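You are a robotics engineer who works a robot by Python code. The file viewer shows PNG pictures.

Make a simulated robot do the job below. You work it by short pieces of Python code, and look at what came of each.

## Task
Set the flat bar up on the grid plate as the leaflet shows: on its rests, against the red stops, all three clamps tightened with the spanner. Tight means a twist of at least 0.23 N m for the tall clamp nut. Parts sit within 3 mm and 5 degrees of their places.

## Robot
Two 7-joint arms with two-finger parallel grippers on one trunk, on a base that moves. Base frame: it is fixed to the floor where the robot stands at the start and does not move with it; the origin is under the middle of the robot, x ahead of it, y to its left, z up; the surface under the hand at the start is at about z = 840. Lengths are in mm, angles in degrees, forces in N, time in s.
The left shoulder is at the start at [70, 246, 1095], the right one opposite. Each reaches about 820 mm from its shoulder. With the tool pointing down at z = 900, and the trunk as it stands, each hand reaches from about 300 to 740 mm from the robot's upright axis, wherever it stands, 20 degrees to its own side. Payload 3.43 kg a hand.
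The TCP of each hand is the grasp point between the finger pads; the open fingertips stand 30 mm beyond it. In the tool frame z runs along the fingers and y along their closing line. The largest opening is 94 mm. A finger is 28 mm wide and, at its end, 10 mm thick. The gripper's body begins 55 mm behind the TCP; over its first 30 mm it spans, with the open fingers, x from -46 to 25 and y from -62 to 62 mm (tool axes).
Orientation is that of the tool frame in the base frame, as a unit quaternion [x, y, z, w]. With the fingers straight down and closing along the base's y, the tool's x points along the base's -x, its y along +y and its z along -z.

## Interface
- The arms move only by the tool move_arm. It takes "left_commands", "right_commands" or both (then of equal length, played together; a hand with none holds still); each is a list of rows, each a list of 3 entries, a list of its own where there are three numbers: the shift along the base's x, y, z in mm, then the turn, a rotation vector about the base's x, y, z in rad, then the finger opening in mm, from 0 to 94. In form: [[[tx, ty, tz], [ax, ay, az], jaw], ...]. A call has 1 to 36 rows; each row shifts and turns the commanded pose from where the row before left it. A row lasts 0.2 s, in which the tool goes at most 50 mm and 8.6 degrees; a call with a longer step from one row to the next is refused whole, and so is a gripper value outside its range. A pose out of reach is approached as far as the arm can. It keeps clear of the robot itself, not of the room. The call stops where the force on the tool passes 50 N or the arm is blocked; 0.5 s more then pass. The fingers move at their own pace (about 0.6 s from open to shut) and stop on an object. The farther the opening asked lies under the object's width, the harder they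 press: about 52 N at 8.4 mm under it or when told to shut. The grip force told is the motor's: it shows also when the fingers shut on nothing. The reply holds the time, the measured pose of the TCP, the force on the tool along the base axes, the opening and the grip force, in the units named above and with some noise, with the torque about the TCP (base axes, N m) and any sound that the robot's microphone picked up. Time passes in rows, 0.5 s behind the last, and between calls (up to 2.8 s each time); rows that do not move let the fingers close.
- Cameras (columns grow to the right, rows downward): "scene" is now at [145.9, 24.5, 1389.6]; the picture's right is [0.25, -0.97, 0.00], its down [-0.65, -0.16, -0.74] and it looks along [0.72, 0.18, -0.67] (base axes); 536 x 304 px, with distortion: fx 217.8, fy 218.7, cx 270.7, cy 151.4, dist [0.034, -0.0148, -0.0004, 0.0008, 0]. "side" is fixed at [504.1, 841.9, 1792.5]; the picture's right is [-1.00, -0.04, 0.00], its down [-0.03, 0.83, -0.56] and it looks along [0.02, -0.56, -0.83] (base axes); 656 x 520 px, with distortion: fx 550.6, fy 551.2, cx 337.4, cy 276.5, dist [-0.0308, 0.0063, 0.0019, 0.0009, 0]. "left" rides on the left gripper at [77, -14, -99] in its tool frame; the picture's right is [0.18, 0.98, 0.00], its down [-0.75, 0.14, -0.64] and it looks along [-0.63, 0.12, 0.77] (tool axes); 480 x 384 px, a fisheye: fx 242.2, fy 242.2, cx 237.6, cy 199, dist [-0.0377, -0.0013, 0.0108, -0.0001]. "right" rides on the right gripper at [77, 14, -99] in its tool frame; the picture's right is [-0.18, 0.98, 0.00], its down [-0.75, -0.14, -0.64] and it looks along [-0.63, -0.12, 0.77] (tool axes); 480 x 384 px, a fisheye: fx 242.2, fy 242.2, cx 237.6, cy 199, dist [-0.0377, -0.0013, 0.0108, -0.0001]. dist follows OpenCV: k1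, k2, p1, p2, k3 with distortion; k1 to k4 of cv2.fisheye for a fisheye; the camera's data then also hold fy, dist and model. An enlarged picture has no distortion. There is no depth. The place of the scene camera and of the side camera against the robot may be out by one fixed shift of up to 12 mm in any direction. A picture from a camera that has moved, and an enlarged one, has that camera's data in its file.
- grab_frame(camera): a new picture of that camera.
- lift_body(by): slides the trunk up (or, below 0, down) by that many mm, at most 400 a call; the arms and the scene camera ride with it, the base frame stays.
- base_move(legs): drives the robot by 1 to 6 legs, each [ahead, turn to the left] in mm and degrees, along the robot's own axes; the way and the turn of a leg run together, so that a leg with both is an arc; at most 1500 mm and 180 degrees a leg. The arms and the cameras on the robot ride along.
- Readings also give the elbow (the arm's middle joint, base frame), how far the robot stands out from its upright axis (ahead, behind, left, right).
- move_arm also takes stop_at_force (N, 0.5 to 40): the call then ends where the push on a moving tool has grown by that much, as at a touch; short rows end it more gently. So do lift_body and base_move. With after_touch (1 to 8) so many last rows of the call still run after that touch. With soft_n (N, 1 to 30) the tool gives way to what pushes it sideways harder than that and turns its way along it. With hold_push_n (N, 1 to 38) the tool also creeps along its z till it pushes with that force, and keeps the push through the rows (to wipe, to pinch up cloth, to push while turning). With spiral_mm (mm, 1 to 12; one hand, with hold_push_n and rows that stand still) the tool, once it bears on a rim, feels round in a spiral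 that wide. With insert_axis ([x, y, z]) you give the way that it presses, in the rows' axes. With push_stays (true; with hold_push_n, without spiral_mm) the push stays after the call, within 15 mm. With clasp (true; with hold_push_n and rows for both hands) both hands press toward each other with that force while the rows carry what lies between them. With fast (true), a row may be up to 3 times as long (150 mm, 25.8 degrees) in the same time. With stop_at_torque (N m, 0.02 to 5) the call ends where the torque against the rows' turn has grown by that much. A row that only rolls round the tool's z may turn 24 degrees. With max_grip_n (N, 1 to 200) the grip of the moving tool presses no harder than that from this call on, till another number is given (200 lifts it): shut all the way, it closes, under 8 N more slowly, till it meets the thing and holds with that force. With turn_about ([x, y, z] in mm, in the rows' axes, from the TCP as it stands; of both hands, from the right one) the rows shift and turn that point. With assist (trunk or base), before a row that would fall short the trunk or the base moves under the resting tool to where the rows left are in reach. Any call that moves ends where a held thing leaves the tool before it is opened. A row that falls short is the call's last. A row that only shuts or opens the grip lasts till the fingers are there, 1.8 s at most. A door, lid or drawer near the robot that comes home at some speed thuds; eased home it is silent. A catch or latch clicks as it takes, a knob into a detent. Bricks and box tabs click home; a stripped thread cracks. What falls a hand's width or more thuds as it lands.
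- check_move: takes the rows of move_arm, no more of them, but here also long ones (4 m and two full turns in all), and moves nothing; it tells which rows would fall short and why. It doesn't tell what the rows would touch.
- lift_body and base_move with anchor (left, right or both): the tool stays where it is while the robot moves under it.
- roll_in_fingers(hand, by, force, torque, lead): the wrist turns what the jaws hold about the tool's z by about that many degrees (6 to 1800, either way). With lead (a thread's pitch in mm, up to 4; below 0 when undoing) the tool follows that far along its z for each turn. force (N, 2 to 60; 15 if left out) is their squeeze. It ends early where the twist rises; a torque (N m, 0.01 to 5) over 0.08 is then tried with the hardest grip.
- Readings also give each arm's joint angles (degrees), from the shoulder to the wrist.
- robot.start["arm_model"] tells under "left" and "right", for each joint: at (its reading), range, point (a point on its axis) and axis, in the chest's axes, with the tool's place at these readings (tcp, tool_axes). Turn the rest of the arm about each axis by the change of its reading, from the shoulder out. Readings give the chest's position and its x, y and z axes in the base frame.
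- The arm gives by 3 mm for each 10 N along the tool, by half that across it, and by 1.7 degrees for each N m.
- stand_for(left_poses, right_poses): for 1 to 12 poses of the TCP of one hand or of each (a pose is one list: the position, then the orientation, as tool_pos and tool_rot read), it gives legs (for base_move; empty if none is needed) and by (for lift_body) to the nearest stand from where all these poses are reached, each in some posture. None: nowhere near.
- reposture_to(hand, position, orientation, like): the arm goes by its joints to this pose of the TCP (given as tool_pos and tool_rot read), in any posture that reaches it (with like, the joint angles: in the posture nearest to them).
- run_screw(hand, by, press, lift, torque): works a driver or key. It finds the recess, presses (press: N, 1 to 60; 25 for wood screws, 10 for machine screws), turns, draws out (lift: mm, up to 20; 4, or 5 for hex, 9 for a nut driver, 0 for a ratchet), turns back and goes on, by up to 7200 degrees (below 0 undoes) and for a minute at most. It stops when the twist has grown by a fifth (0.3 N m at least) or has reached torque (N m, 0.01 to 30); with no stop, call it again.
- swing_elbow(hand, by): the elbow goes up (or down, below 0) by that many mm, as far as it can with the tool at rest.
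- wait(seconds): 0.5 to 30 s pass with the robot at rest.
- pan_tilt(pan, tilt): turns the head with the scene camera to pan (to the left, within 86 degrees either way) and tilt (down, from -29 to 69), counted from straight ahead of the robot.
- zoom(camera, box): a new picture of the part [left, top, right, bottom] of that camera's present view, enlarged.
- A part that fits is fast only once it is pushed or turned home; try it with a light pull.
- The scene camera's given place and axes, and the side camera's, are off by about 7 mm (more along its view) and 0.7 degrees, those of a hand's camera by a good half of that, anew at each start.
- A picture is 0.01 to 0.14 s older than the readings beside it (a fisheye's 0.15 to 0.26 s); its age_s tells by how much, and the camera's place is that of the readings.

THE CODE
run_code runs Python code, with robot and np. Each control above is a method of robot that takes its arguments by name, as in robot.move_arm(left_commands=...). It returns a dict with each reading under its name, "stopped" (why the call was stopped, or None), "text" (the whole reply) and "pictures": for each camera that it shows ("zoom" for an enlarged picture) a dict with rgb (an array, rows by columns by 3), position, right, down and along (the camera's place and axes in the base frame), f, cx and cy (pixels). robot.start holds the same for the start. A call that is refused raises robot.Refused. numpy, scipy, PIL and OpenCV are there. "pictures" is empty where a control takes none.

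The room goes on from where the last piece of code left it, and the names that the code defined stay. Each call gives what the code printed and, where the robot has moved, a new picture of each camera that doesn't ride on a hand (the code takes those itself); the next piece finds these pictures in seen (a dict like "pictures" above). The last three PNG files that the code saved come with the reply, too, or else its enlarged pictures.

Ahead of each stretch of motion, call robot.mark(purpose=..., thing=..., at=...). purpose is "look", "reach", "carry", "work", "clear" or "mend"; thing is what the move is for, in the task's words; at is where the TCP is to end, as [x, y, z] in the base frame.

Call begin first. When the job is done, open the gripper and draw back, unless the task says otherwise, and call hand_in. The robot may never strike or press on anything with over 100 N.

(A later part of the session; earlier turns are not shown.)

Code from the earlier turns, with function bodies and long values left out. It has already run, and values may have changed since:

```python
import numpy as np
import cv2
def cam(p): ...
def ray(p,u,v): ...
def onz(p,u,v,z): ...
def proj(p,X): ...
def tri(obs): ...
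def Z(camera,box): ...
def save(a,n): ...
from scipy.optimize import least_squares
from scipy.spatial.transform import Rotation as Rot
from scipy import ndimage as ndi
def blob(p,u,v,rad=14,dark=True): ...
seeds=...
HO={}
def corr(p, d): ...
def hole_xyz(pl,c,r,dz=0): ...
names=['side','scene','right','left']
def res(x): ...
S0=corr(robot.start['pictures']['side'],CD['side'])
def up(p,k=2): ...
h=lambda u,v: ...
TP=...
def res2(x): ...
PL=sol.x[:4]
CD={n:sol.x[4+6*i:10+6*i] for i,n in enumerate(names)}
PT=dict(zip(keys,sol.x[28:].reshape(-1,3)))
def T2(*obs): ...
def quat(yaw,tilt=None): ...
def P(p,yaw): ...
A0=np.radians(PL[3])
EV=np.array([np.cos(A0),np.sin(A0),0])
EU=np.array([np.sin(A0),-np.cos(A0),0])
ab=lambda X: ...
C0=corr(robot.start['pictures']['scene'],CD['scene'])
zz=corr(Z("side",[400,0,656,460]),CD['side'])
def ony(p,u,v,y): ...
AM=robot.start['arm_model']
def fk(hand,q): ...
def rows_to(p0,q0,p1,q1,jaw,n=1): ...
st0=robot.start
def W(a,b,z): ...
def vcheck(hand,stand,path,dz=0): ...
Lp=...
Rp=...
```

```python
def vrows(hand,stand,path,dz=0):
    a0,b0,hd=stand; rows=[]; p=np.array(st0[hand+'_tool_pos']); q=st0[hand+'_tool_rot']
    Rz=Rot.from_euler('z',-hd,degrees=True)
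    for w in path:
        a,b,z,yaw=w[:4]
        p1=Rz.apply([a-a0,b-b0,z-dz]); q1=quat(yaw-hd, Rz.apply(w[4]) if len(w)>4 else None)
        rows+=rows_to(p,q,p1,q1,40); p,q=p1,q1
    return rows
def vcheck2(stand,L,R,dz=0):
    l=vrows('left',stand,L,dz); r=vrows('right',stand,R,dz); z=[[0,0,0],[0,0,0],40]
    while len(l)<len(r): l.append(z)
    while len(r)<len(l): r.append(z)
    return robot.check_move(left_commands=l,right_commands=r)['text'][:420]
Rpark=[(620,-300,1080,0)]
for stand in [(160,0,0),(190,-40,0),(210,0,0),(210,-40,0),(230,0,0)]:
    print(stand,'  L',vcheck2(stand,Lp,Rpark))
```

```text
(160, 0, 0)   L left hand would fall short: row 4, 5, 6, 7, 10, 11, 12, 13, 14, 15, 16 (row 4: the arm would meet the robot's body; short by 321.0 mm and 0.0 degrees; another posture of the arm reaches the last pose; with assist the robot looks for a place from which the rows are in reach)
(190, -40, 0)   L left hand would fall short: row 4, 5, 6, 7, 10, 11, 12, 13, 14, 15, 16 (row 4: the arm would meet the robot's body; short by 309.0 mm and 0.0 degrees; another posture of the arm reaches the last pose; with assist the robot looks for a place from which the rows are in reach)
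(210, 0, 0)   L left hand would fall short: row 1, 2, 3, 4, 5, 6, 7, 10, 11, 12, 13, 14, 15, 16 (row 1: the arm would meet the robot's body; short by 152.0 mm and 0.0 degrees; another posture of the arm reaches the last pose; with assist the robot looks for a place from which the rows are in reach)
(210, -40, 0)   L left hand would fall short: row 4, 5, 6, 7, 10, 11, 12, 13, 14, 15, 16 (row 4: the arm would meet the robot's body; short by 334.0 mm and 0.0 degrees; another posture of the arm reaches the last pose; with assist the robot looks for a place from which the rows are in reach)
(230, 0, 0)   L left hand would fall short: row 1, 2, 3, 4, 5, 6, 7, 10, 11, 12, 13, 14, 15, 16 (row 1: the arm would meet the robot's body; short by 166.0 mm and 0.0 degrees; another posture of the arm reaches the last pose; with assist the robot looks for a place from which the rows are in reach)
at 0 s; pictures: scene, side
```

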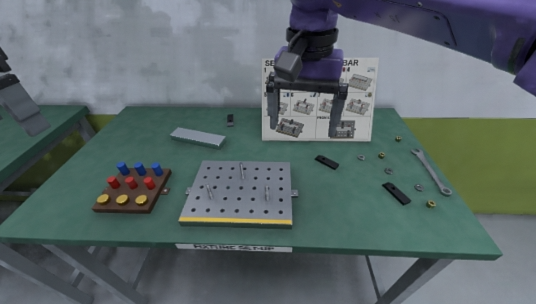

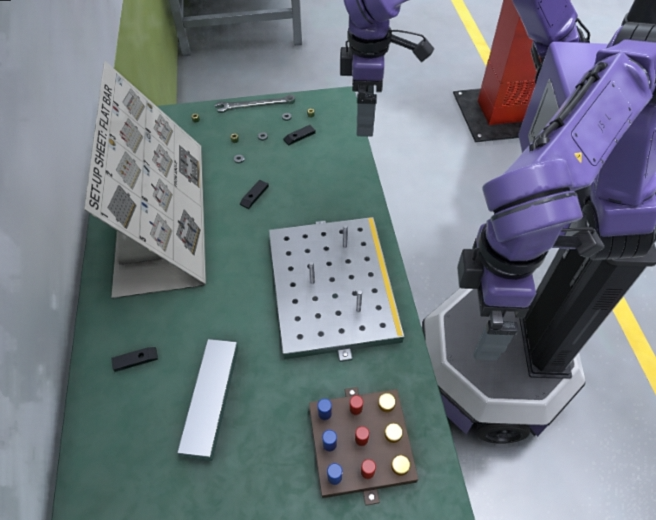

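```python
def ik(hand,p,R,q0,elb=None,w=0.02):
    rg=np.array(AM[hand]['range'])
    def f(q):
        pp,RR,pts=fk(hand,q)
        o=[(pp-p),Rot.from_matrix(RR@R.T).as_rotvec()*300]
        o.append((q-q0)*w if elb is None else [(swivel(hand,pts)-elb)*2])
        return np.concatenate(o)
    s=least_squares(f,np.clip(q0,rg[:,0]+1e-3,rg[:,1]-1e-3),bounds=(rg[:,0],rg[:,1]),max_nfev=60)
    return s.x,np.linalg.norm(s.fun[:6])
def swivel(hand,pts):
    S,E,Wr=pts[1],pts[3],pts[5]; d=(Wr-S)/np.linalg.norm(Wr-S)
    upv=np.array([0,0,1.])-d[2]*d; upv/=np.linalg.norm(upv); outv=np.cross(upv,d)*(1 if hand=='left' else -1)
    e=E-S; return np.degrees(np.arctan2(e@outv,e@upv))   # 0 up, 90 out
for hand in ('left','right'): print(hand,swivel(hand,fk(hand,AM[hand]['at'])[2]))
Rd=lambda yaw:Rot.from_quat(quat(yaw)).as_matrix()
a0,b0=200,-20
for nm,(a,b,z) in dict(Y2=(517,379,890),B0=(627,489,910),p52=(572,24,895),p10=(492,184,910),p50=(492,24,910),p50h=(492,24,1000),bar=(827,340,870)).items():
    print(nm)
    for sw in (20,45,70,95):
        s=''
        for q0 in ([120,40,-60,90,50,-90,-20],[120,40,-60,90,-50,90,-20]):
            q,e=ik('left',np.array([a-a0,b-b0,z-1095.]),Rd(0),np.array(q0,float),elb=sw)
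            s+=f"  {q.round().astype(int).tolist()} e{e:.0f}"
        print('  ',sw,s,fk('left',q)[2][3].round())
```

```text
left -20.369795165599758
right 11.025117149960995
Y2
   20   [170, 22, -27, 134, -21, -35, 4] e12  [170, 22, -27, 134, -21, -35, 4] e12 [142. 367. 255.]
   45   [170, 39, -20, 130, -44, -48, 31] e40  [170, 39, -20, 130, -44, -48, 31] e40 [136. 435. 212.]
   70   [170, 69, -5, 127, -56, -86, 61] e67  [170, 69, -5, 127, -56, -86, 61] e67 [117. 517.  97.]
   95   [107, 109, 72, 136, -58, -114, 65] e0  [107, 109, 72, 136, -58, -114, 65] e0 [  8. 529. -29.]
B0
   20   [160, 34, -24, 101, -13, -56, -2] e0  [160, 34, -24, 101, -13, -56, -2] e0 [176. 418. 209.]
   45   [169, 53, -16, 101, -35, -70, 19] e0  [169, 53, -16, 101, -35, -70, 19] e0 [129. 483. 158.]
   70   [170, 73, -2, 98, -47, -92, 35] e12  [170, 73, -2, 98, -47, -92, 35] e12 [113. 524.  76.]
   95   [161, 94, 22, 101, -55, -115, 48] e0  [161, 94, 22, 101, -55, -115, 48] e0 [ 93. 536. -17.]
p52
   20   [148, 1, 38, 120, -21, -45, 72] e0  [148, 1, 38, 120, -21, -45, 72] e0 [243. 235. 234.]
   45   [132, 18, 51, 120, -44, -63, 96] e0  [132, 18, 51, 120, -44, -63, 96] e0 [293. 313. 175.]
   70   [110, 29, 70, 120, -54, -87, 112] e0  [110, 29, 70, 120, -54, -87, 112] e0 [323. 363.  83.]
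   95   [84, 32, 94, 120, -57, -114, 125] e0  [84, 32, 94, 120, -57, -114, 125] e0 [329. 376. -26.]
p10
   20   [169, 18, 14, 144, -24, -43, 52] e23  [169, 18, 14, 144, -24, -43, 52] e23 [152. 329. 267.]
   45   [160, 42, 22, 144, -45, -62, 79] e23  [160, 42, 22, 144, -45, -62, 79] e23 [173. 430. 201.]
   70   [138, 63, 44, 144, -51, -88, 96] e23  [138, 63, 44, 144, -51, -88, 96] e23 [187. 494.  98.]
   95   [76, 70, 105, 144, -49, -118, 113] e23  [76, 70, 105, 144, -49, -118, 113] e23 [193. 509. -23.]
p50
   20   [156, 5, 46, 134, -23, -43, 83] e0  [156, 5, 46, 134, -23, -43, 83] e0 [206. 248. 257.]
   45   [137, 20, 57, 134, -45, -62, 108] e0  [137, 20, 57, 134, -45, -62, 108] e0 [274. 321. 194.]
   70   [113, 30, 74, 134, -53, -87, 125] e0  [113, 30, 74, 134, -53, -87, 125] e0 [317. 366.  95.]
   95   [85, 32, 95, 134, -53, -116, 140] e0  [85, 32, 95, 134, -53, -116, 140] e0 [329. 377. -22.]
p50h
   20   [167, 14, 50, 131, -7, -62, 80] e0  [167, 14, 50, 131, -7, -62, 80] e0 [155. 293. 274.]
   45   [145, 27, 65, 131, -26, -77, 105] e0  [145, 27, 65, 131, -26, -77, 105] e0 [235. 352. 215.]
   70   [118, 33, 86, 131, -34, -100, 127] e0  [118, 33, 86, 131, -34, -100, 127] e0 [299. 379. 122.]
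   95   [91, 30, 108, 131, -31, -130, 150] e0  [91, 30, 108, 131, -31, -130, 150] e0 [335. 366.  12.]
bar
   20   [119, 21, 11, 60, -3, -71, 19] e0  [119, 21, 11, 60, -3, -71, 19] e0 [323. 343. 106.]
   45   [113, 33, 35, 60, -27, -80, 32] e0  [113, 33, 35, 60, -27, -80, 32] e0 [312. 390.  76.]
   70   [100, 42, 64, 60, -46, -93, 43] e0  [100, 42, 64, 60, -46, -93, 43] e0 [303. 419.  29.]
   95   [82, 44, 98, 60, -61, -108, 51] e0  [82, 44, 98, 60, -61, -108, 51] e0 [298. 425. -27.]
at 0 s; pictures: none, as the robot has not moved
```

```python
S=dict(robot.start)
def upd(r):
    global S
    for k,v in r.items():
        if k not in('pictures','text'): S[k]=v
    return r
def mark(p,t,at): robot.mark(purpose=p,thing=t,at=[float(round(v,1)) for v in at])
mark('reach','rest',[PT['Y2'][0],PT['Y2'][1],960])
r=upd(robot.base_move(legs=[[160,11.5]])); print(r['text'])
```

```text
time: 1.9
left_tool_pos: [395.1, 555.3, 1211.8]
left_tool_rot: [-0.097, 0.995, -0.001, -0.001]
left_ft_force: [0.7, 0.4, -0.1]
left_ft_torque: [0.0, 0.04, -0.01]
left_finger_gap: 93.9
left_grip_force: 0.1
left_joint angles: [169.6, -11.7, -55.9, 94.0, 50.4, -109.3, -20.2]
left_elbow: [251.4, 250.8, 1374.6]
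right_tool_pos: [629.2, 154.2, 1171.5]
right_tool_rot: [-0.098, 0.995, 0.0, 0.0]
right_ft_force: [-0.8, 0.8, -0.2]
right_ft_torque: [-0.02, 0.02, 0.0]
right_finger_gap: 93.6
right_grip_force: 0.0
right_joint angles: [150.4, -12.4, 39.4, 58.0, 26.6, -111.5, 76.1]
right_elbow: [413.7, -100.5, 1329.0]
trunk travel left (down, up): [-675.0, 165.0]
robot x, y, heading: [159.1, 17.4, 11.2]
stands out: [543.0, 272.0, 545.0, 311.0]
chest position: [159.9, 15.1, 1094.9]
chest axes: [[0.9808, 0.1951, -0.0014], [-0.1951, 0.9808, -0.0005], [0.0012, 0.0008, 1.0]]
head pan, tilt: [14.2, 41.8]
at 2 s; pictures: scene, side
```

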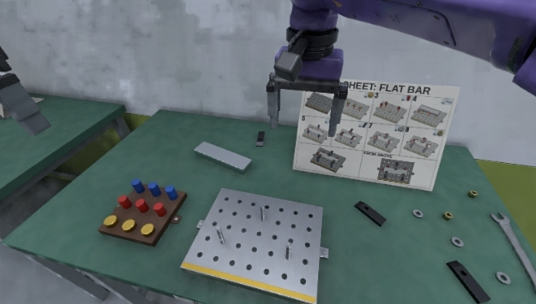

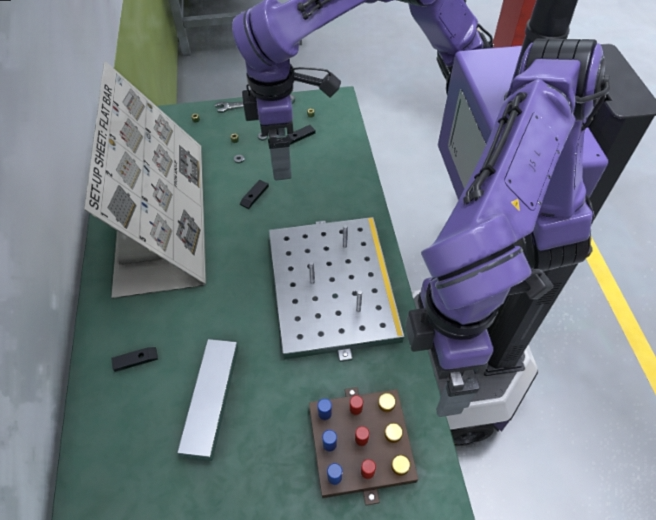

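```python
import os
def G(camera): return robot.grab_frame(camera=camera)['pictures'][camera]
def topview(camera,ctr,half,ppm=8,raw=None,hv=None,ax=None):
    """top view about ctr (3d); image right = EU, image up = EV (or ax)"""
    raw=raw or G(camera); q=corr(raw,CD[camera]); hv=hv or half
    e1,e2=(EU,EV) if ax is None else ax
    t=np.linspace(-1,1,7); pts=np.array([ctr+half*a*e1+hv*b*e2 for a in t for b in t])
    uv=proj(q,pts); Hh,Ww=raw['rgb'].shape[:2]
    box=[max(0,uv[:,0].min()-1),max(0,uv[:,1].min()-1),min(Ww,uv[:,0].max()+2),min(Hh,uv[:,1].max()+2)]
    z=Z(camera,box); zc=corr(z,CD[camera])
    xs=(np.arange(int(2*half*ppm))+0.5)/ppm-half; ys=hv-(np.arange(int(2*hv*ppm))+0.5)/ppm
    X=ctr+xs[None,:,None]*e1+ys[:,None,None]*e2-zc['position']
    d=X@zc['along']; mx=(X@zc['right'])/d*z['f']+z['cx']; my=(X@zc['down'])/d*z['f']+z['cy']
    im=cv2.remap(z['rgb'],mx.astype(np.float32),my.astype(np.float32),cv2.INTER_CUBIC)
    return dict(rgb=im,ctr=np.array(ctr,float),half=half,hv=hv,ppm=ppm,e1=e1,e2=e2,z=z,zc=zc,camera=camera)
def tv2w(t,u,v): return t['ctr']+((u+0.5)/t['ppm']-t['half'])*t['e1']+(t['hv']-(v+0.5)/t['ppm'])*t['e2']
def w2tv(t,X):
    d=np.array(X)-t['ctr']; return ((d@t['e1']+t['half'])*t['ppm']-0.5,(t['hv']-d@t['e2'])*t['ppm']-0.5)
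def fitcirc(t,X,rad,search=2.0,sign=0,angs=None,it=3,fixr=False):
    im=ndi.gaussian_filter(t['rgb'].astype(float),(0.8,0.8,0)); c=np.array(w2tv(t,X)); R=rad*t['ppm']
    th=np.radians(np.arange(0,360,4) if angs is None else np.array(angs)); D=np.c_[np.cos(th),-np.sin(th)]
    for k in range(it):
        s=search*t['ppm']*(1 if k==0 else 0.6); rr=np.arange(R-s,R+s,0.25)
        pts=c+D[:,None,:]*rr[None,:,None]
        prof=np.stack([ndi.map_coordinates(im[...,ch],[pts[...,1],pts[...,0]],order=1,mode='nearest') for ch in range(3)],-1)
        g=ndi.gaussian_filter1d(prof,3,axis=1,order=1)
        g=np.linalg.norm(g,axis=2) if sign==0 else sign*g.sum(2)
        E=pts[np.arange(len(th)),g.argmax(1)]
        f=lambda x:(np.linalg.norm(E-x[:2],axis=1)-(R if fixr else x[2]))/t['ppm']
        s_=least_squares(f,[*c,R],loss='cauchy',f_scale=0.12); c=s_.x[:2]
        if not fixr: R=s_.x[2]
    return tv2w(t,*c),R/t['ppm'],float((np.abs(s_.fun)<0.25).mean())
def draw(t,X,rad,col=(0,255,0)):
    t.setdefault('ov',t['rgb'].copy()); u,v=w2tv(t,X)
    for a in range(0,360,15):
        cv2.circle(t['ov'],(int(round((u+rad*t['ppm']*np.cos(np.radians(a)))*16)),int(round((v+rad*t['ppm']*np.sin(np.radians(a)))*16))),16,col,-1,cv2.LINE_AA,4)
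    cv2.drawMarker(t['ov'],(int(round(u)),int(round(v))),col,cv2.MARKER_CROSS,8,1)
    return t['ov']
VIEWS=[]
def obs_plate(camera,tiles=None,add=True,search=3):
    raw=G(camera); q=corr(raw,CD[camera]); out={}; Hh,Ww=raw['rgb'].shape[:2]
    for cs,rs in tiles or [((0,1,2,3),(0,1,2)),((4,5,6),(0,1,2)),((0,1,2,3),(3,4)),((4,5,6),(3,4))]:
        hs=[(c,r_) for c in cs for r_ in rs if (c,r_) not in [(1,1),(5,1),(3,3)]]
        def vis(X):
            d=X-q['position']; uv=proj(q,X)[0]
            return d@q['along']/np.linalg.norm(d)>0.5 and 8<uv[0]<Ww-8 and 8<uv[1]<Hh-8
        hs=[k for k in hs if vis(hole_xyz(PL,*k))]
        if not hs: continue
        k=np.array(hs); ctr=hole_xyz(PL,*((k.min(0)+k.max(0))/2)); ext=(k.max(0)-k.min(0))*20+14
        try: t=topview(camera,ctr,ext[0],ppm=6,raw=raw,hv=ext[1])
        except robot.Refused as e: print(e); continue
        for k in hs:
            X,rad,fr=fitcirc(t,hole_xyz(PL,*k),5.8,search=search,sign=1)
            if fr>0.75 and 4.8<rad<6.8:
                d=X-q['position']; out[k]=(np.array([d@q['right'],d@q['down'],d@q['along']])/np.linalg.norm(d),X-hole_xyz(PL,*k),rad)
    if out:
        e=np.array([o[1] for o in out.values()]); print(camera,len(out),'holes; mean off u,v',(e.mean(0)@EU).round(2),(e.mean(0)@EV).round(2),'sd',e.std(0)[:2].round(2),'r',np.mean([o[2] for o in out.values()]).round(2))
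    v=dict(camera=camera,cam=cam(raw),holes=out,pts={},t=S['time'])
    if add and out: VIEWS.append(v)
    return v
def clean():
    for f in os.listdir('.'):
        if f.endswith('_zoom.png'): os.remove(f)
for c in names: obs_plate(c)
save(G('right'),'a.png'); save(G('left'),'b.png')
```

```text
side 30 holes; mean off u,v -0.12 -0.15 sd [0.08 0.04] r 6.21
scene 32 holes; mean off u,v -0.22 0.04 sd [0.02 0.06] r 6.21
right 23 holes; mean off u,v -0.52 1.97 sd [0.15 0.25] r 6.2
left 32 holes; mean off u,v -0.35 1.96 sd [0.09 0.12] r 6.19
at 2 s; pictures: a.png, b.png
```

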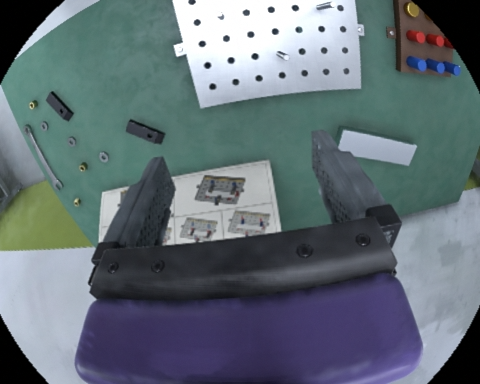

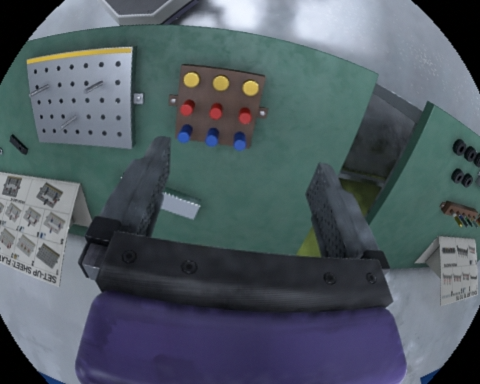

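```python
VIEWS=VIEWS[:2]
from scipy.interpolate import interp1d
from scipy.spatial.transform import Slerp
def pos(hd): return np.array(S[hd+'_tool_pos'],float)
def rot(hd): return Rot.from_quat(S[hd+'_tool_rot'])
def yaw_of(hd):
    x=-rot(hd).as_matrix()[:,0]; return np.degrees(np.arctan2(x[1],x[0]))
JAW={'left':94.,'right':94.}
def plan(hd,wps,q=None,jaw=None,vmax=42,wmax=7.5,r=35,acc=14,vend=5,turn=(0.1,0.85),jawat=0.0,nmin=1,p0=None,R0=None):
    """rows along a polyline with rounded corners, eased"""
    p0=pos(hd) if p0 is None else p0; R0=rot(hd) if R0 is None else R0
    Pts=[p0]+[np.array(w,float) for w in wps]; dense=[Pts[0]]
    for i in range(1,len(Pts)-1):
        a,b,c=Pts[i-1:i+2]; la,lc=np.linalg.norm(b-a),np.linalg.norm(c-b)
        ra=min(r,la*0.5); rc=min(r,lc*0.5); A=b+(a-b)/max(la,1e-6)*ra; C=b+(c-b)/max(lc,1e-6)*rc
        dense+=[(1-t)**2*A+2*t*(1-t)*b+t*t*C for t in np.linspace(0,1,12)]
    dense.append(Pts[-1]); dense=np.array(dense)
    s=np.r_[0,np.cumsum(np.linalg.norm(np.diff(dense,axis=0),axis=1)+1e-9)]; L=s[-1]
    rv=np.zeros(3) if q is None else (Rot.from_quat(q)*R0.inv()).as_rotvec()
    for n_ in range(nmin,200):
        i=np.arange(n_); v=np.minimum(vmax,np.minimum(acc*(i+0.7),vend+acc*(n_-1-i)))
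        if v.sum()<L: continue
        f=np.r_[0,np.cumsum(v)]/v.sum()
        g=np.clip((f-turn[0])/(turn[1]-turn[0]),0,1)
        if np.degrees(np.linalg.norm(rv))*np.diff(g).max()<=wmax: break
    X=interp1d(s,dense,axis=0)(np.clip(f*L,0,L)); j1=JAW[hd] if jaw is None else jaw
    return [[(X[k+1]-X[k]).tolist(),(rv*(g[k+1]-g[k])).tolist(),float(j1 if f[k+1]>jawat else JAW[hd])] for k in range(n_)]
def show(r,hd):
    keep=[l for l in r['text'].split('\n') if not l.startswith(('left_','right_','trunk','robot x','stands','chest','head pan','time'))]
    print(f"t{S['time']} {hd} p{pos(hd).tolist()} yaw{yaw_of(hd):.2f} tilt{np.degrees(rot(hd).as_matrix()[:2,2]).round(2).tolist()} F{S[hd+'_ft_force']} T{S[hd+'_ft_torque']} gap{S[hd+'_finger_gap']} grip{S[hd+'_grip_force']}",'|',r['stopped'],*keep)
def run(hd,rows,check=True,**kw):
    if check:
        for i in range(0,1):
            t=robot.check_move(**{hd+'_commands':rows[:36]})['text']
            if 'every row is in reach' not in t: raise RuntimeError(t)
    for i in range(0,len(rows),36):
        r=upd(robot.move_arm(**{hd+'_commands':rows[i:i+36]},**kw)); JAW[hd]=rows[i:i+36][-1][2]
        if r['stopped']: break
    show(r,hd); return r
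def go(hd,wps,q=None,jaw=None,mv={},**kw): return run(hd,plan(hd,wps,q,jaw,**kw),**mv)
def wait(hd,s=0.5):
    r=upd(robot.wait(seconds=s)); show(r,hd); return r
YAW=PL[3]
tgt=W(640,-300,1060)
mark('clear','right hand, out of the way of the plate',tgt)
go('right',[tgt],quat(YAW))
tgt=np.r_[PT['Y2'][:2],975]
q,e=ik('left',np.array([517-159,379+16,975-1095.]),Rd(0),np.array([160,25,-20,120,-20,-50,0.]),elb=22); print(q.round(),e)
```

```text
t4.6 right p[686.4, -165.9, 1063.2] yaw11.25 tilt[-0.02, 0.23] F[-0.1, -0.1, 0.1] T[-0.04, -0.02, -0.01] gap93.6 grip0.0 | None right joints allow a turn about the tool's z of: [170.0, -290.0]
[170.  14. -22. 121.   2. -55.  -1.] 32.72336178221114
at 5 s; pictures: scene, side
```

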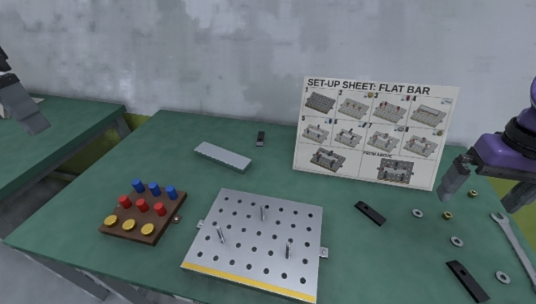

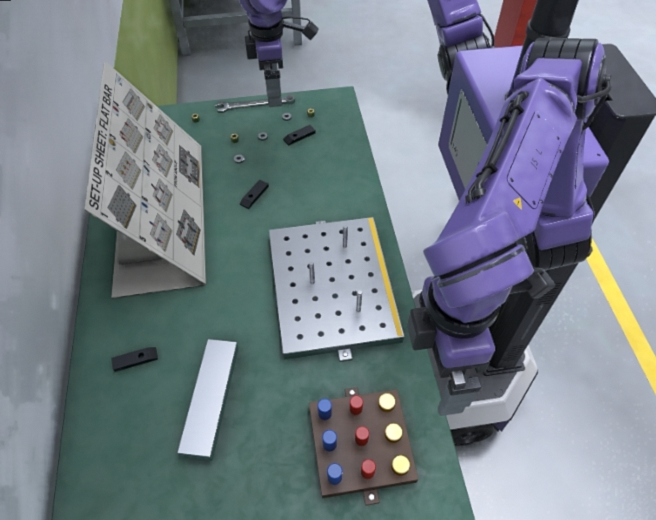

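```python
def margin(hand,q):
    rg=np.array(AM[hand]['range']); return np.minimum(q-rg[:,0],rg[:,1]-q).min()
for dz in (0,80,140):
  print('dz',dz)
  for nm,(a,b,z) in dict(Y2=(517,379,888),Y2h=(517,379,990),Y0h=(517,489,990),p10=(492,184,915),p10h=(492,184,990),p50h=(492,24,990),bar=(827,286,872)).items():
    s=''
    for sw in (-20,-5,10,25,40,60):
        q,e=ik('left',np.array([a-159,b+16,z-1095.-dz]),Rd(0),np.array([150,20,-20,120,-20,-50,20.]),elb=sw)
        s+=f" {sw}:{margin('left',q):.0f}" if e<1 else f" {sw}:X"
    print('  ',nm,s)
```

```text
dz 0
   Y2  -20:15 -5:11 10:5 25:X 40:X 60:X
   Y2h  -20:4 -5:X 10:X 25:X 40:X 60:X
   Y0h  -20:14 -5:5 10:X 25:X 40:X 60:X
   p10  -20:X -5:X 10:0 25:3 40:3 60:3
   p10h  -20:X -5:X 10:X 25:X 40:X 60:6
   p50h  -20:X -5:X 10:1 25:11 40:19 60:19
   bar  -20:20 -5:26 10:32 25:38 40:42 60:42
dz 80
   Y2  -20:18 -5:18 10:18 25:15 40:9 60:X
   Y2h  -20:14 -5:8 10:1 25:X 40:X 60:X
   Y0h  -20:22 -5:13 10:4 25:X 40:X 60:X
   p10  -20:0 -5:5 10:5 25:5 40:5 60:5
   p10h  -20:X -5:X 10:1 25:3 40:3 60:3
   p50h  -20:X -5:2 10:11 25:17 40:17 60:17
   bar  -20:22 -5:27 10:32 25:35 40:35 60:35
dz 140
   Y2  -20:23 -5:23 10:23 25:23 40:23 60:18
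   Y2h  -20:16 -5:16 10:12 25:6 40:0 60:X
   Y0h  -20:30 -5:21 10:12 25:3 40:X 60:X
   p10  -20:X -5:9 10:9 25:9 40:9 60:9
   p10h  -20:0 -5:4 10:4 25:4 40:4 60:4
   p50h  -20:X -5:1 10:13 25:18 40:18 60:18
   bar  -20:17 -5:17 10:17 25:17 40:17 60:17
at 5 s; pictures: none, as the robot has not moved
```

```python
tgt=np.r_[PT['Y2'][:2],970]
mark('reach','rest',tgt)
r=upd(robot.lift_body(by=110,anchor='both')); print(r['text'])
def chk(hd,path,p=None,q=None):
    rows=[]; p=pos(hd); q=S[hd+'_tool_rot']
    for w in path:
        p1=np.array(w[:3],float); q1=quat(w[3],w[4] if len(w)>4 else None); rows+=rows_to(p,q,p1,q1,40); p,q=p1,q1
    return robot.check_move(**{hd+'_commands':rows})['text'][:500]
print(chk('left',[(*W(a,b,z),y+YAW) for a,b,z,y in Lp[:-2]]))
```

```text
time: 6.9
left_tool_pos: [393.0, 553.1, 1212.6]
left_tool_rot: [-0.097, 0.995, -0.001, 0.0]
left_ft_force: [-0.7, -0.1, -0.6]
left_ft_torque: [-0.02, -0.02, 0.0]
left_finger_gap: 93.9
left_grip_force: 0.0
left_joint angles: [165.1, -12.9, -54.7, 110.1, 45.7, -86.4, -34.5]
left_elbow: [276.1, 246.6, 1475.1]
right_tool_pos: [686.0, -164.4, 1061.9]
right_tool_rot: [-0.098, 0.995, 0.001, 0.0]
right_ft_force: [0.7, -1.2, 0.4]
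right_ft_torque: [-0.01, -0.01, -0.02]
right_finger_gap: 93.6
right_grip_force: 0.1
right_joint angles: [154.1, 28.5, 12.5, 108.0, -20.5, -65.4, 41.2]
right_elbow: [437.8, -315.8, 1421.4]
trunk travel left (down, up): [-785.0, 55.0]
robot x, y, heading: [159.1, 17.4, 11.3]
stands out: [542.0, 272.0, 544.0, 451.0]
chest position: [158.3, 14.0, 1202.5]
chest axes: [[0.9808, 0.1952, -0.0001], [-0.1952, 0.9808, 0.0], [0.0001, 0.0, 1.0]]
head pan, tilt: [14.2, 41.8]
left hand would fall short: row 4 (row 4: the arm would meet the robot's body; short by 34.0 mm and 0.0 degrees; another posture of the arm reaches the last pose; with assist the robot looks for a place from which the rows are in reach)
at 7 s; pictures: scene, side
```

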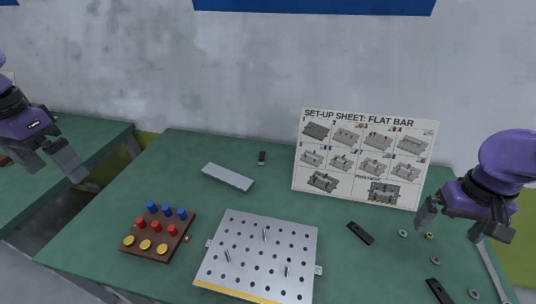

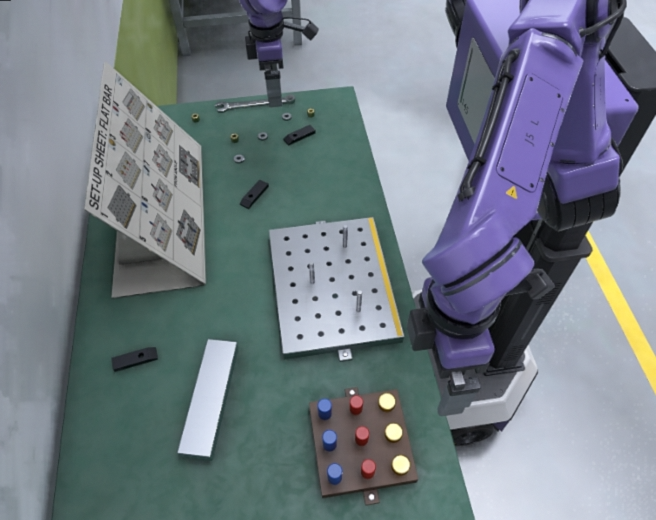

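```python
tgt=np.r_[PT['Y2'][:2],975]
q,e=ik('left',np.array([517-158,379+16,975-1203.]),Rd(0),np.array([160,25,-20,120,-20,-50,0.]),elb=16); print(q.round(),e)
mark('reach','rest',tgt)
r=upd(robot.reposture_to(hand='left',position=tgt.tolist(),orientation=quat(YAW).tolist(),like=q.tolist())); show(r,'left'); print(S['left_joint angles'])
print(chk('left',[(*W(a,b,z),y+YAW) for a,b,z,y in Lp[1:]]))
wait('left')
obs_plate('left'); save(G('left'),'a.png')
```

```text
[163.  25. -22. 128. -24. -35.   9.] 4.361477301505622e-12
t8.8 left p[430.9, 474.7, 974.4] yaw11.82 tilt[-0.01, 0.11] F[0.5, -0.3, -0.1] T[-0.03, 0.02, -0.03] gap93.9 grip0.1 | None
[162.7, 24.2, -22.5, 128.6, -22.5, -33.6, 7.4]
left hand would fall short: row 13 (row 13: the arm would meet the robot's body; short by 26.0 mm and 0.0 degrees; another posture of the arm reaches the last pose; with assist the robot looks for a place from which the rows are in reach)
t9.3 left p[430.9, 474.8, 974.4] yaw11.82 tilt[-0.01, 0.11] F[1.2, -0.1, -0.4] T[-0.03, -0.03, 0.0] gap93.9 grip0.0 | None
left 19 holes; mean off u,v -0.26 0.4 sd [0.2  0.11] r 6.13
at 9 s; pictures: scene, side, a.png
```

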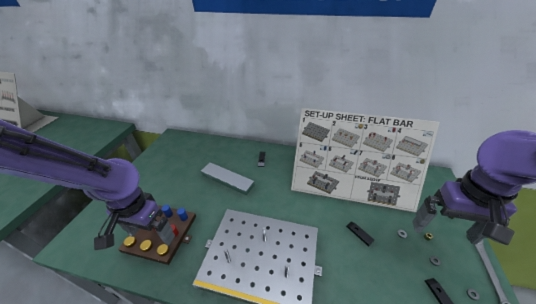

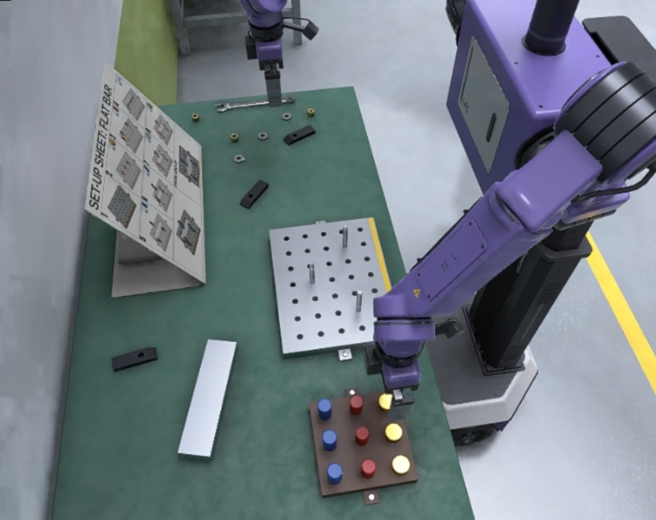

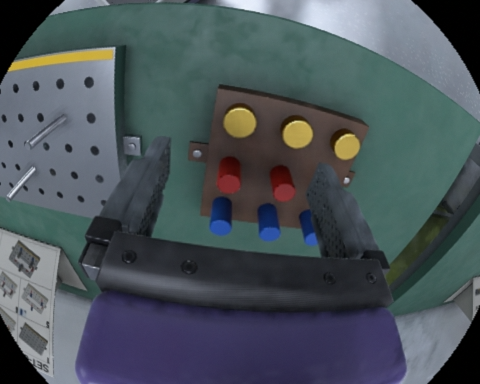

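```python
RAD=dict(Y=14.5,R=11.2,B=11.7)
ims=[]
for k in ['Y2','Y1','Y0','R2','R1','B2']:
    t=topview('left',PT[k],22,ppm=8)
    X,rad,fr=fitcirc(t,PT[k],RAD[k[0]],search=1.5,angs=range(0,181,4) )
    X2,rad2,fr2=fitcirc(t,PT[k],RAD[k[0]],search=1.5)
    print(k,((X-PT[k])@EU).round(2),((X-PT[k])@EV).round(2),round(rad,2),fr,'|',((X2-PT[k])@EU).round(2),((X2-PT[k])@EV).round(2),round(rad2,2),fr2)
    ims.append(draw(t,PT[k],RAD[k[0]]))
save(np.vstack([np.hstack(ims[:3]),np.hstack(ims[3:])]),'a.png')
def tool2w(hd,v): return pos(hd)+rot(hd).apply(v)
def overlay(p,pts,k=2,col=(0,255,0)):
    im=up(p,k); q=p if p.get('corr') else p
    for u,v in proj(p,pts): cv2.circle(im,(int(round((u*k+(k-1)/2)*16)),int(round((v*k+(k-1)/2)*16))),32,col,-1,cv2.LINE_AA,4)
    return im
def fingerpts(hd,gap): return np.array([tool2w(hd,[x,s*(gap/2+y),z]) for s in(-1,1) for x in(-14,14) for y,z in((0,30),(10,30),(0,0))])
f1=corr(Z('left',[120,125,200,205]),CD['left']); f2=corr(Z('left',[285,150,365,230]),CD['left'])
save(np.hstack([overlay(f1,fingerpts('left',93.9)),overlay(f2,fingerpts('left',93.9))]),'b.png')
```

```text
Y2 -0.16 0.42 14.76 0.9130434782608695 | -0.49 0.8 14.31 0.7222222222222222
Y1 -0.36 -0.47 14.94 0.5652173913043478 | -0.68 0.68 14.27 0.5222222222222223
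Y0 -0.79 0.28 14.16 0.9347826086956522 | -0.74 0.57 14.01 0.7444444444444445
R2 -0.41 0.8 11.33 1.0 | -0.42 0.75 11.37 0.7666666666666667
R1 -0.63 0.56 11.41 0.9130434782608695 | -0.72 0.75 11.24 0.7333333333333333
B2 -0.6 0.95 11.81 1.0 | -0.62 1.09 11.7 0.7222222222222222
at 9 s; pictures: a.png, b.png
```

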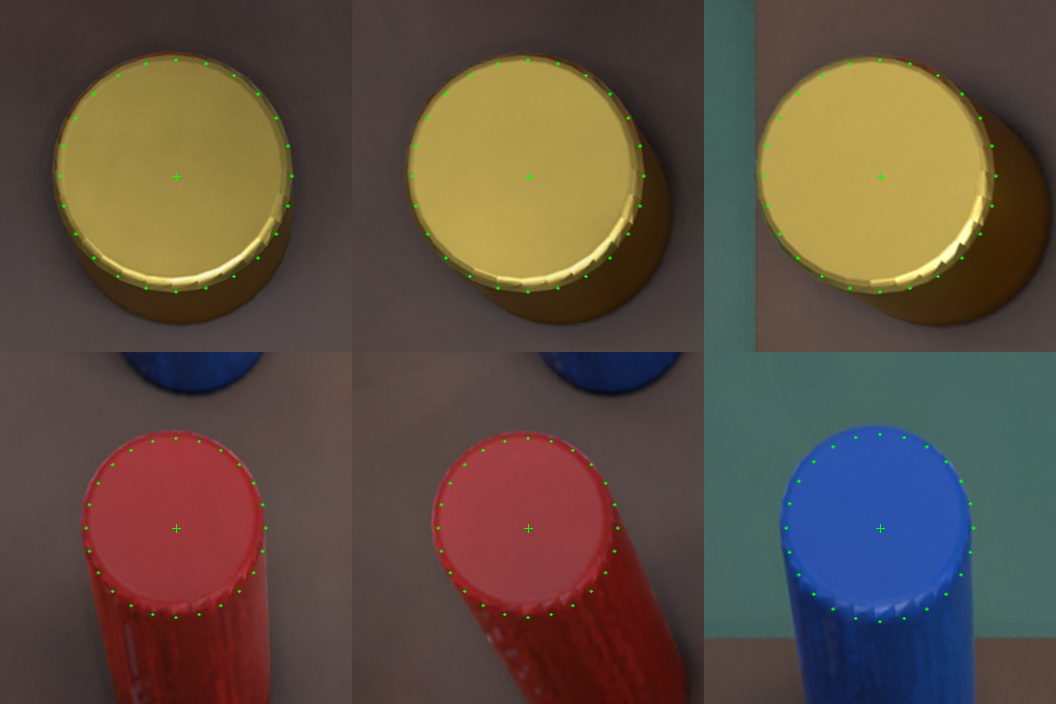

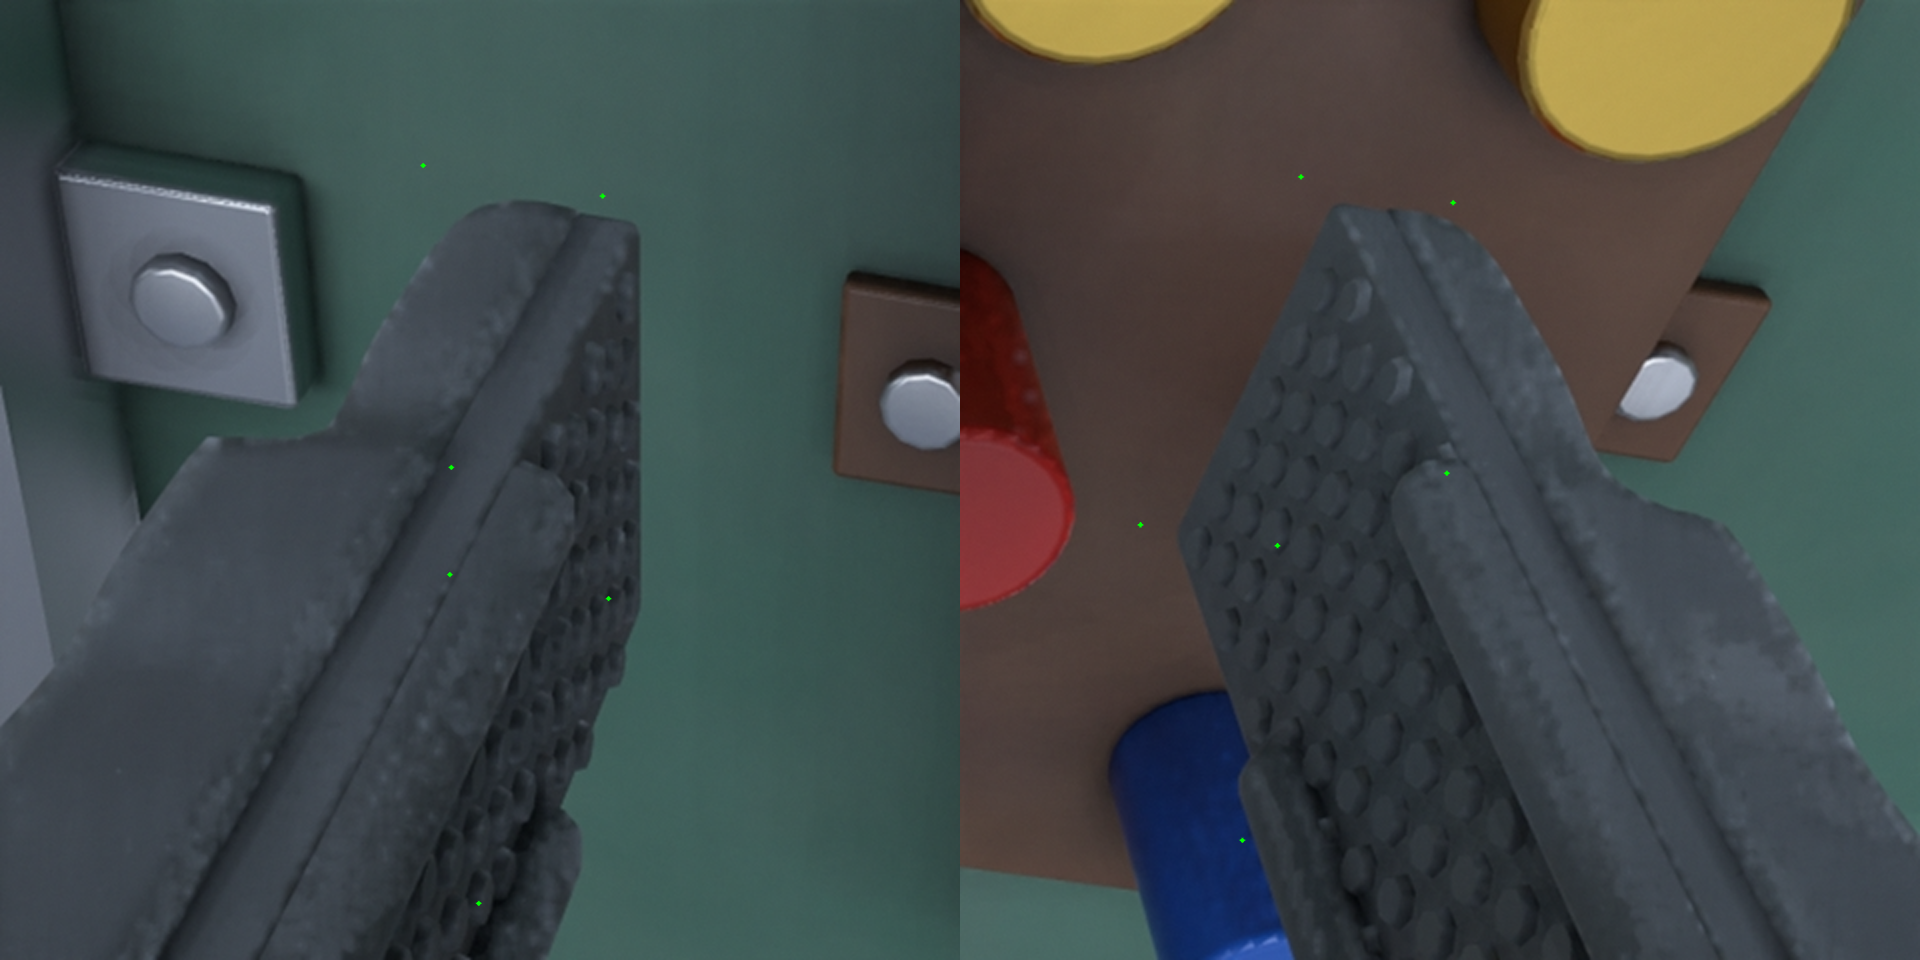

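```python
def cdir(p,u,v):
    o,d=ray(p,u,v); return np.array([d@p['right'],d@p['down'],d@p['along']])
def dir_of(t,X):
    q=t['zc']; d=X-q['position']; return np.array([d@q['right'],d@q['down'],d@q['along']])/np.linalg.norm(d)
# nominal mounts
def mount(hd):
    s=-1 if hd=='left' else 1
    al=np.array([-0.631,-s*0.118,0.7667]); rt=np.array([-s*0.184,0.983,0]); al/=np.linalg.norm(al); rt-=al*(rt@al); rt/=np.linalg.norm(rt)
    return dict(position=np.array([77,14.*s,-99]),right=rt,down=np.cross(al,rt),along=al)
MO={}
for hd in ('left','right'):
    g=G(hd); Ri=rot(hd).inv(); MO[hd]=dict(position=Ri.apply(g['position']-pos(hd)),right=Ri.apply(g['right']),down=Ri.apply(g['down']),along=Ri.apply(g['along'])); print(hd,MO[hd])
# start views
for n_ in names:
    p=seeds[n_][0]
    v=dict(camera=n_,cam=cam(p),holes={k:(cdir(p,*o[:2]),) for k,o in HO[n_].items()},pts={},t=0)
    for k in TP:
        for c,pp,u,vv in TP[k]:
            if c==n_ and not k.startswith('st'): v['pts'][k]=cdir(pp,u,vv)
    VIEWS.append(v)
v=VIEWS[2]; print(v['camera'],v['t'])
for k in ['Y2','Y0','R2','R1','B2']:
    t=topview('left',PT[k],22,ppm=8); X,rad,fr=fitcirc(t,PT[k],RAD[k[0]],search=1.5); v['pts'][k]=dir_of(t,X)
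FING={'left':[((1,-1),93.9,cdir(f1,*h(639,223))),((-1,-1),93.9,cdir(f1,*h(640,606))),((1,1),93.9,cdir(f2,*h(377,202))),((-1,1),93.9,cdir(f2,*h(219,526)))],'right':[]}
save(np.hstack([up(Z('right',[115,145,195,225])),up(Z('right',[280,120,360,200]))]),'b.png')
g1=Z('right',[115,145,195,225]); g2=Z('right',[280,120,360,200])
```

```text
left {'position': array([  78.18889915,  -14.69567625, -100.44552329]), 'right': array([ 1.84704759e-01,  9.82776356e-01, -8.35413512e-05]), 'down': array([-0.7538295 ,  0.14146163, -0.64166476]), 'along': array([-0.63060614,  0.11851467,  0.76696705])}
right {'position': array([ 78.51962366,  13.88443324, -99.98795534]), 'right': array([-0.18349933,  0.9829861 ,  0.00239285]), 'down': array([-0.75439829, -0.13927658, -0.64153063]), 'along': array([-0.63034917, -0.1194997 ,  0.76708724])}
left 9.3
at 9 s; pictures: b.png
```

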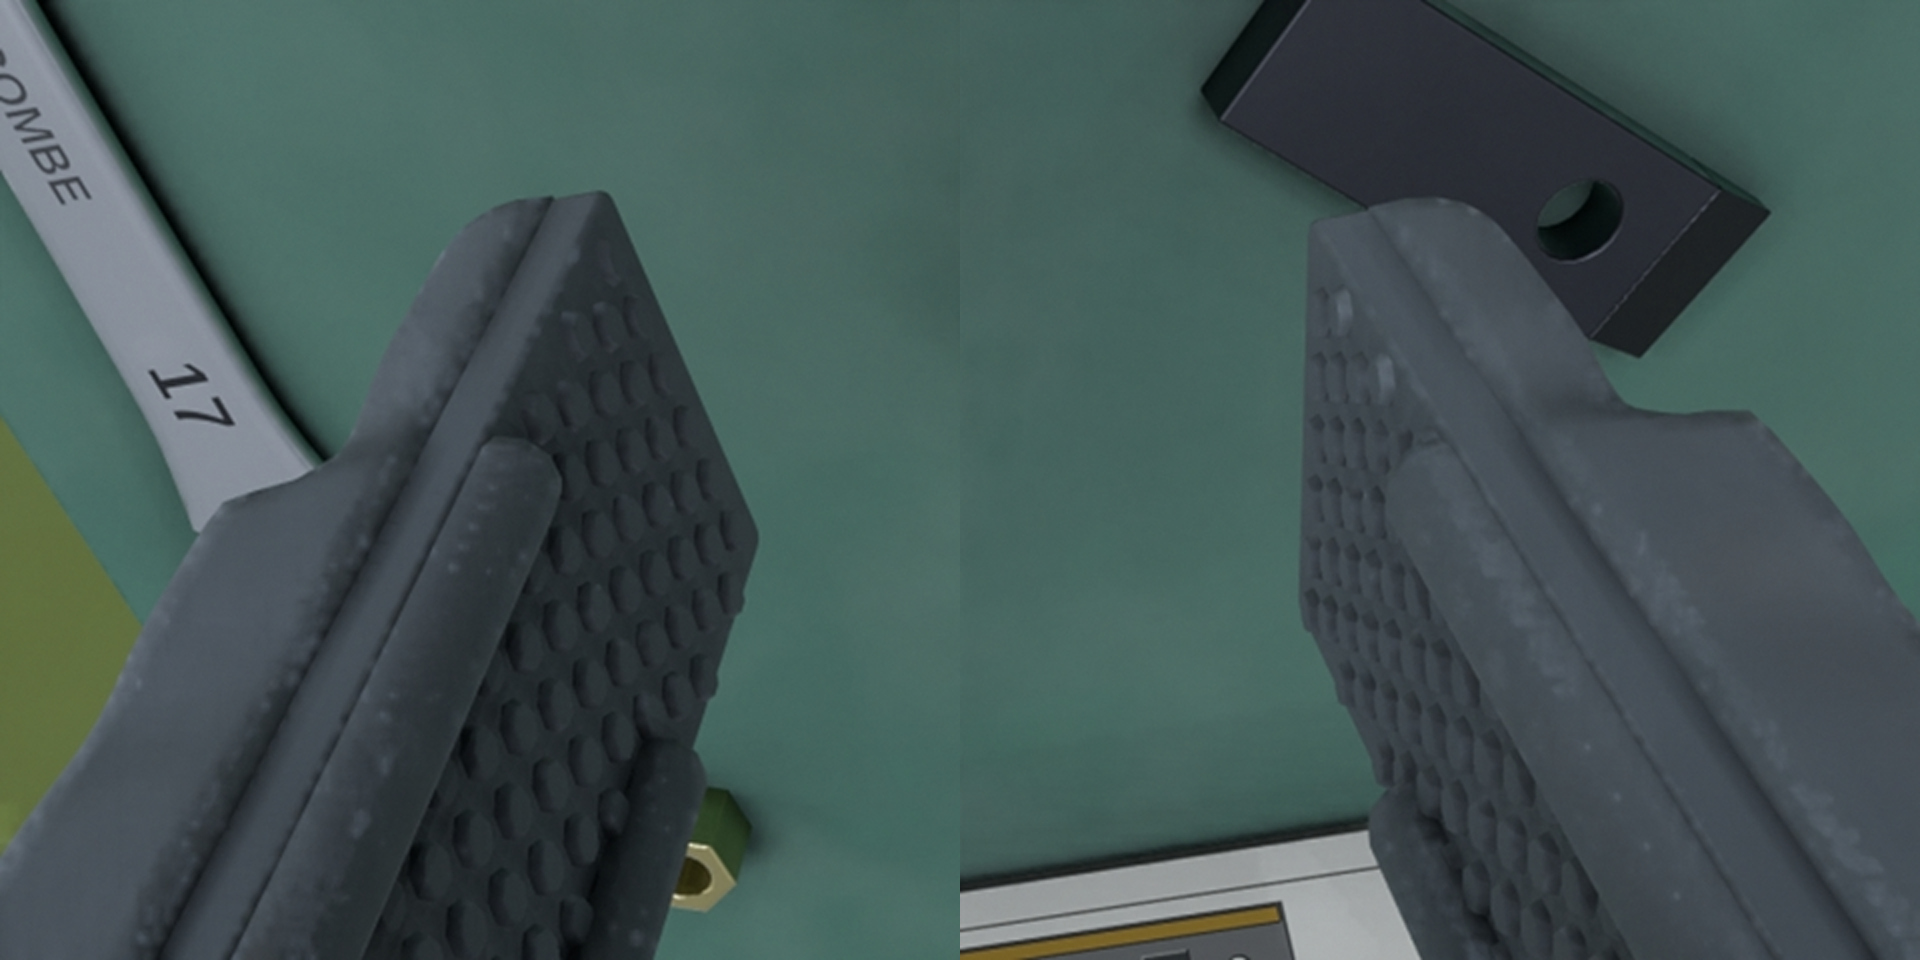

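```python
FING['right']=[((1,-1),93.6,cdir(g1,*h(607,189))),((-1,-1),93.6,cdir(g1,*h(760,537))),((1,1),93.6,cdir(g2,*h(349,221))),((-1,1),93.6,cdir(g2,*h(340,622)))]
def nominal(hd):
    s=-1 if hd=='left' else 1
    al=np.array([-0.6310,-s*0.1180,0.7668]); rt=np.array([-s*0.1839,0.9829,0]); al/=np.linalg.norm(al); rt-=al*(rt@al); rt/=np.linalg.norm(rt)
    return dict(position=np.array([77,14.*s,-99]),right=rt,down=np.cross(al,rt),along=al)
NOM={hd:nominal(hd) for hd in('left','right')}
def camR(p):
    R=np.stack([p['right'],p['down'],p['along']],1).astype(float); U,_,Vt=np.linalg.svd(R); return U@Vt
def angres(q,X,D):
    d=(np.atleast_2d(X)-q['position'])@camR(q); d/=np.linalg.norm(d,axis=1)[:,None]
    return np.degrees(d-np.atleast_2d(D)).ravel()
MT={'left':np.zeros(3),'right':np.zeros(3)}
def bundle(verbose=True,vs=(0.25,0.04)):
    global PL,CD,MT,EU,EV,YAW,FW
    keys=sorted({k for v in VIEWS for k in v['pts']}); nk=len(keys); nv=len(VIEWS)
    def unpack(x):
        return x[:4],{n:x[4+6*i:10+6*i] for i,n in enumerate(names)},{'left':x[28:31],'right':x[31:34]},x[34:36],dict(zip(keys,x[36:36+3*nk].reshape(-1,3))),x[36+3*nk:].reshape(-1,6)
    def f(x,parts=False):
        pl,cd,mt,fw,pt,vn=unpack(x); out=[]; per=[]
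        for v,dn in zip(VIEWS,vn):
            q=corr(v['cam'],cd[v['camera']]+dn); o=[]
            if v['holes']: o.append(angres(q,np.array([hole_xyz(pl,*k) for k in v['holes']]),np.array([o_[0] for o_ in v['holes'].values()]))/0.03)
            if v['pts']: o.append(angres(q,np.array([pt[k] for k in v['pts']]),np.array(list(v['pts'].values())))/0.06)
            o=np.concatenate(o); per.append(o.std()); out.append(o)
            s=(0.02,0.003) if v['camera']=='side' else vs
            out+= [dn[:3]/s[0],dn[3:]/s[1]]
        for i,n_ in enumerate(names):
            s=(7,0.6) if i<2 else (2.5,0.3); out+=[cd[n_][:3]/s[0],cd[n_][3:]/s[1]]
        fr=[]
        for hd in FING:
            q=corr(NOM[hd],cd[hd]); q['position']=q['position']+mt[hd]; out.append(mt[hd]/0.3)
            for (sx,sy),gap,D in FING[hd]: fr.append(angres(q,[sx*fw[0]/2,sy*(gap+fw[1])/2,30],D)/0.12)
        out+=fr+[[(fw[0]-27)/2,fw[1]/1.0]]
        return (per,fr) if parts else np.concatenate(out)
    x0=np.r_[PL,np.concatenate([CD[n_] for n_ in names]),MT['left'],MT['right'],27,0,np.concatenate([PT[k] for k in keys]),np.zeros(6*nv)]
    s=least_squares(f,x0,loss='soft_l1',f_scale=2,max_nfev=25)
    PL,CD,MT,FW,pt,vn=unpack(s.x); PT.update(pt); YAW=PL[3]; A0=np.radians(YAW); EV=np.array([np.cos(A0),np.sin(A0),0]); EU=np.array([np.sin(A0),-np.cos(A0),0])
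    if verbose:
        print('plate',PL.round(2),'sd',np.sqrt(np.diag(np.linalg.inv(s.jac.T@s.jac)))[:4].round(2),'finger',FW.round(2))
        for n_ in names: print(n_,CD[n_].round(2))
        print(MT); per,fr=f(s.x,True); print('finger res',np.abs(np.concatenate(fr)).max().round(2))
        for v,dn,pp in zip(VIEWS,vn,per): print(' ',v['camera'],v['t'],round(pp,2),dn.round(2))
def tcp(hd,g=None):
    g=g or G(hd); Rt=camR(g)@camR(NOM[hd]).T
    return np.array(g['position'])-Rt@(NOM[hd]['position']+MT[hd]),Rot.from_matrix(Rt)
bundle()
for hd in('left','right'):
    p,R=tcp(hd); print(hd,p.round(2),(p-pos(hd)).round(2),np.degrees((R*rot(hd).inv()).as_rotvec()).round(2))
for k in PT:
    if k[0] in 'YRBT': print(k,PT[k].round(1),ab(PT[k]))
```

```text
plate [539.84 213.85 862.25  11.6 ] sd [0.67 0.39 0.97 0.08] finger [26.81 -0.24]
side [-0.23  2.51  3.83  0.44  0.08 -0.19]
scene [ 9.28  6.98 12.28  0.65 -0.42  0.8 ]
right [-1.79  1.56 -1.38  0.15  0.45  0.11]
left [-2.94 -3.42 -0.91 -0.23 -0.45 -0.03]
{'left': array([ 0.02244444, -0.13375341, -0.21562943]), 'right': array([ 0.01308954, -0.0177635 ,  0.23448872])}
finger res 2.72
  side 1.9 0.08 [-0. -0. -0.  0. -0. -0.]
  scene 1.9 0.09 [-0.03  0.06 -0.04 -0.01 -0.01 -0.01]
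  left 9.3 0.36 [ 0.08 -0.25  0.05  0.03 -0.02  0.02]
  side 0 0.13 [ 0.  0.  0. -0.  0.  0.]
  scene 0 0.18 [ 0.04 -0.05  0.06  0.01  0.01  0.01]
  right 0 0.13 [-0.    0.12 -0.13 -0.    0.01  0.01]
  left 0 0.27 [-0.02  0.13  0.07 -0.02  0.02 -0.02]
left [429.81 474.07 975.6 ] [-1.09 -0.73  1.2 ] [0.   0.02 0.04]
right [ 684.49 -164.6  1063.38] [-1.51 -0.6   1.18] [-0.14  0.03  0.02]
Y0 [409.  580.1 871.1] [517. 486. 871.]
Y1 [419.6 526.1 871.1] [517. 431. 871.]
Y2 [431.2 472.5 871.1] [517. 376. 871.]
R0 [462.6 591.1 889.9] [572. 486. 890.]
R1 [473.6 537.2 890.5] [572. 431. 891.]
R2 [484.8 483.4 890.3] [572. 376. 890.]
B0 [516.3 602.  896.5] [627. 486. 897.]
B1 [527.4 548.2 896.3] [627. 431. 896.]
B2 [538.6 494.4 896.6] [627. 376. 897.]
T00 [379.6 599.4 856.4] [492. 511. 856.]
T20 [411.7 443.3 856.4] [493. 351. 856.]
T22 [567.8 475.2 856.8] [652. 351. 857.]
T20b [411.8 443.2 837.4] [493. 351. 837.]
T00b [379.6 599.7 837.5] [492. 511. 837.]
at 9 s; pictures: none, as the robot has not moved
```

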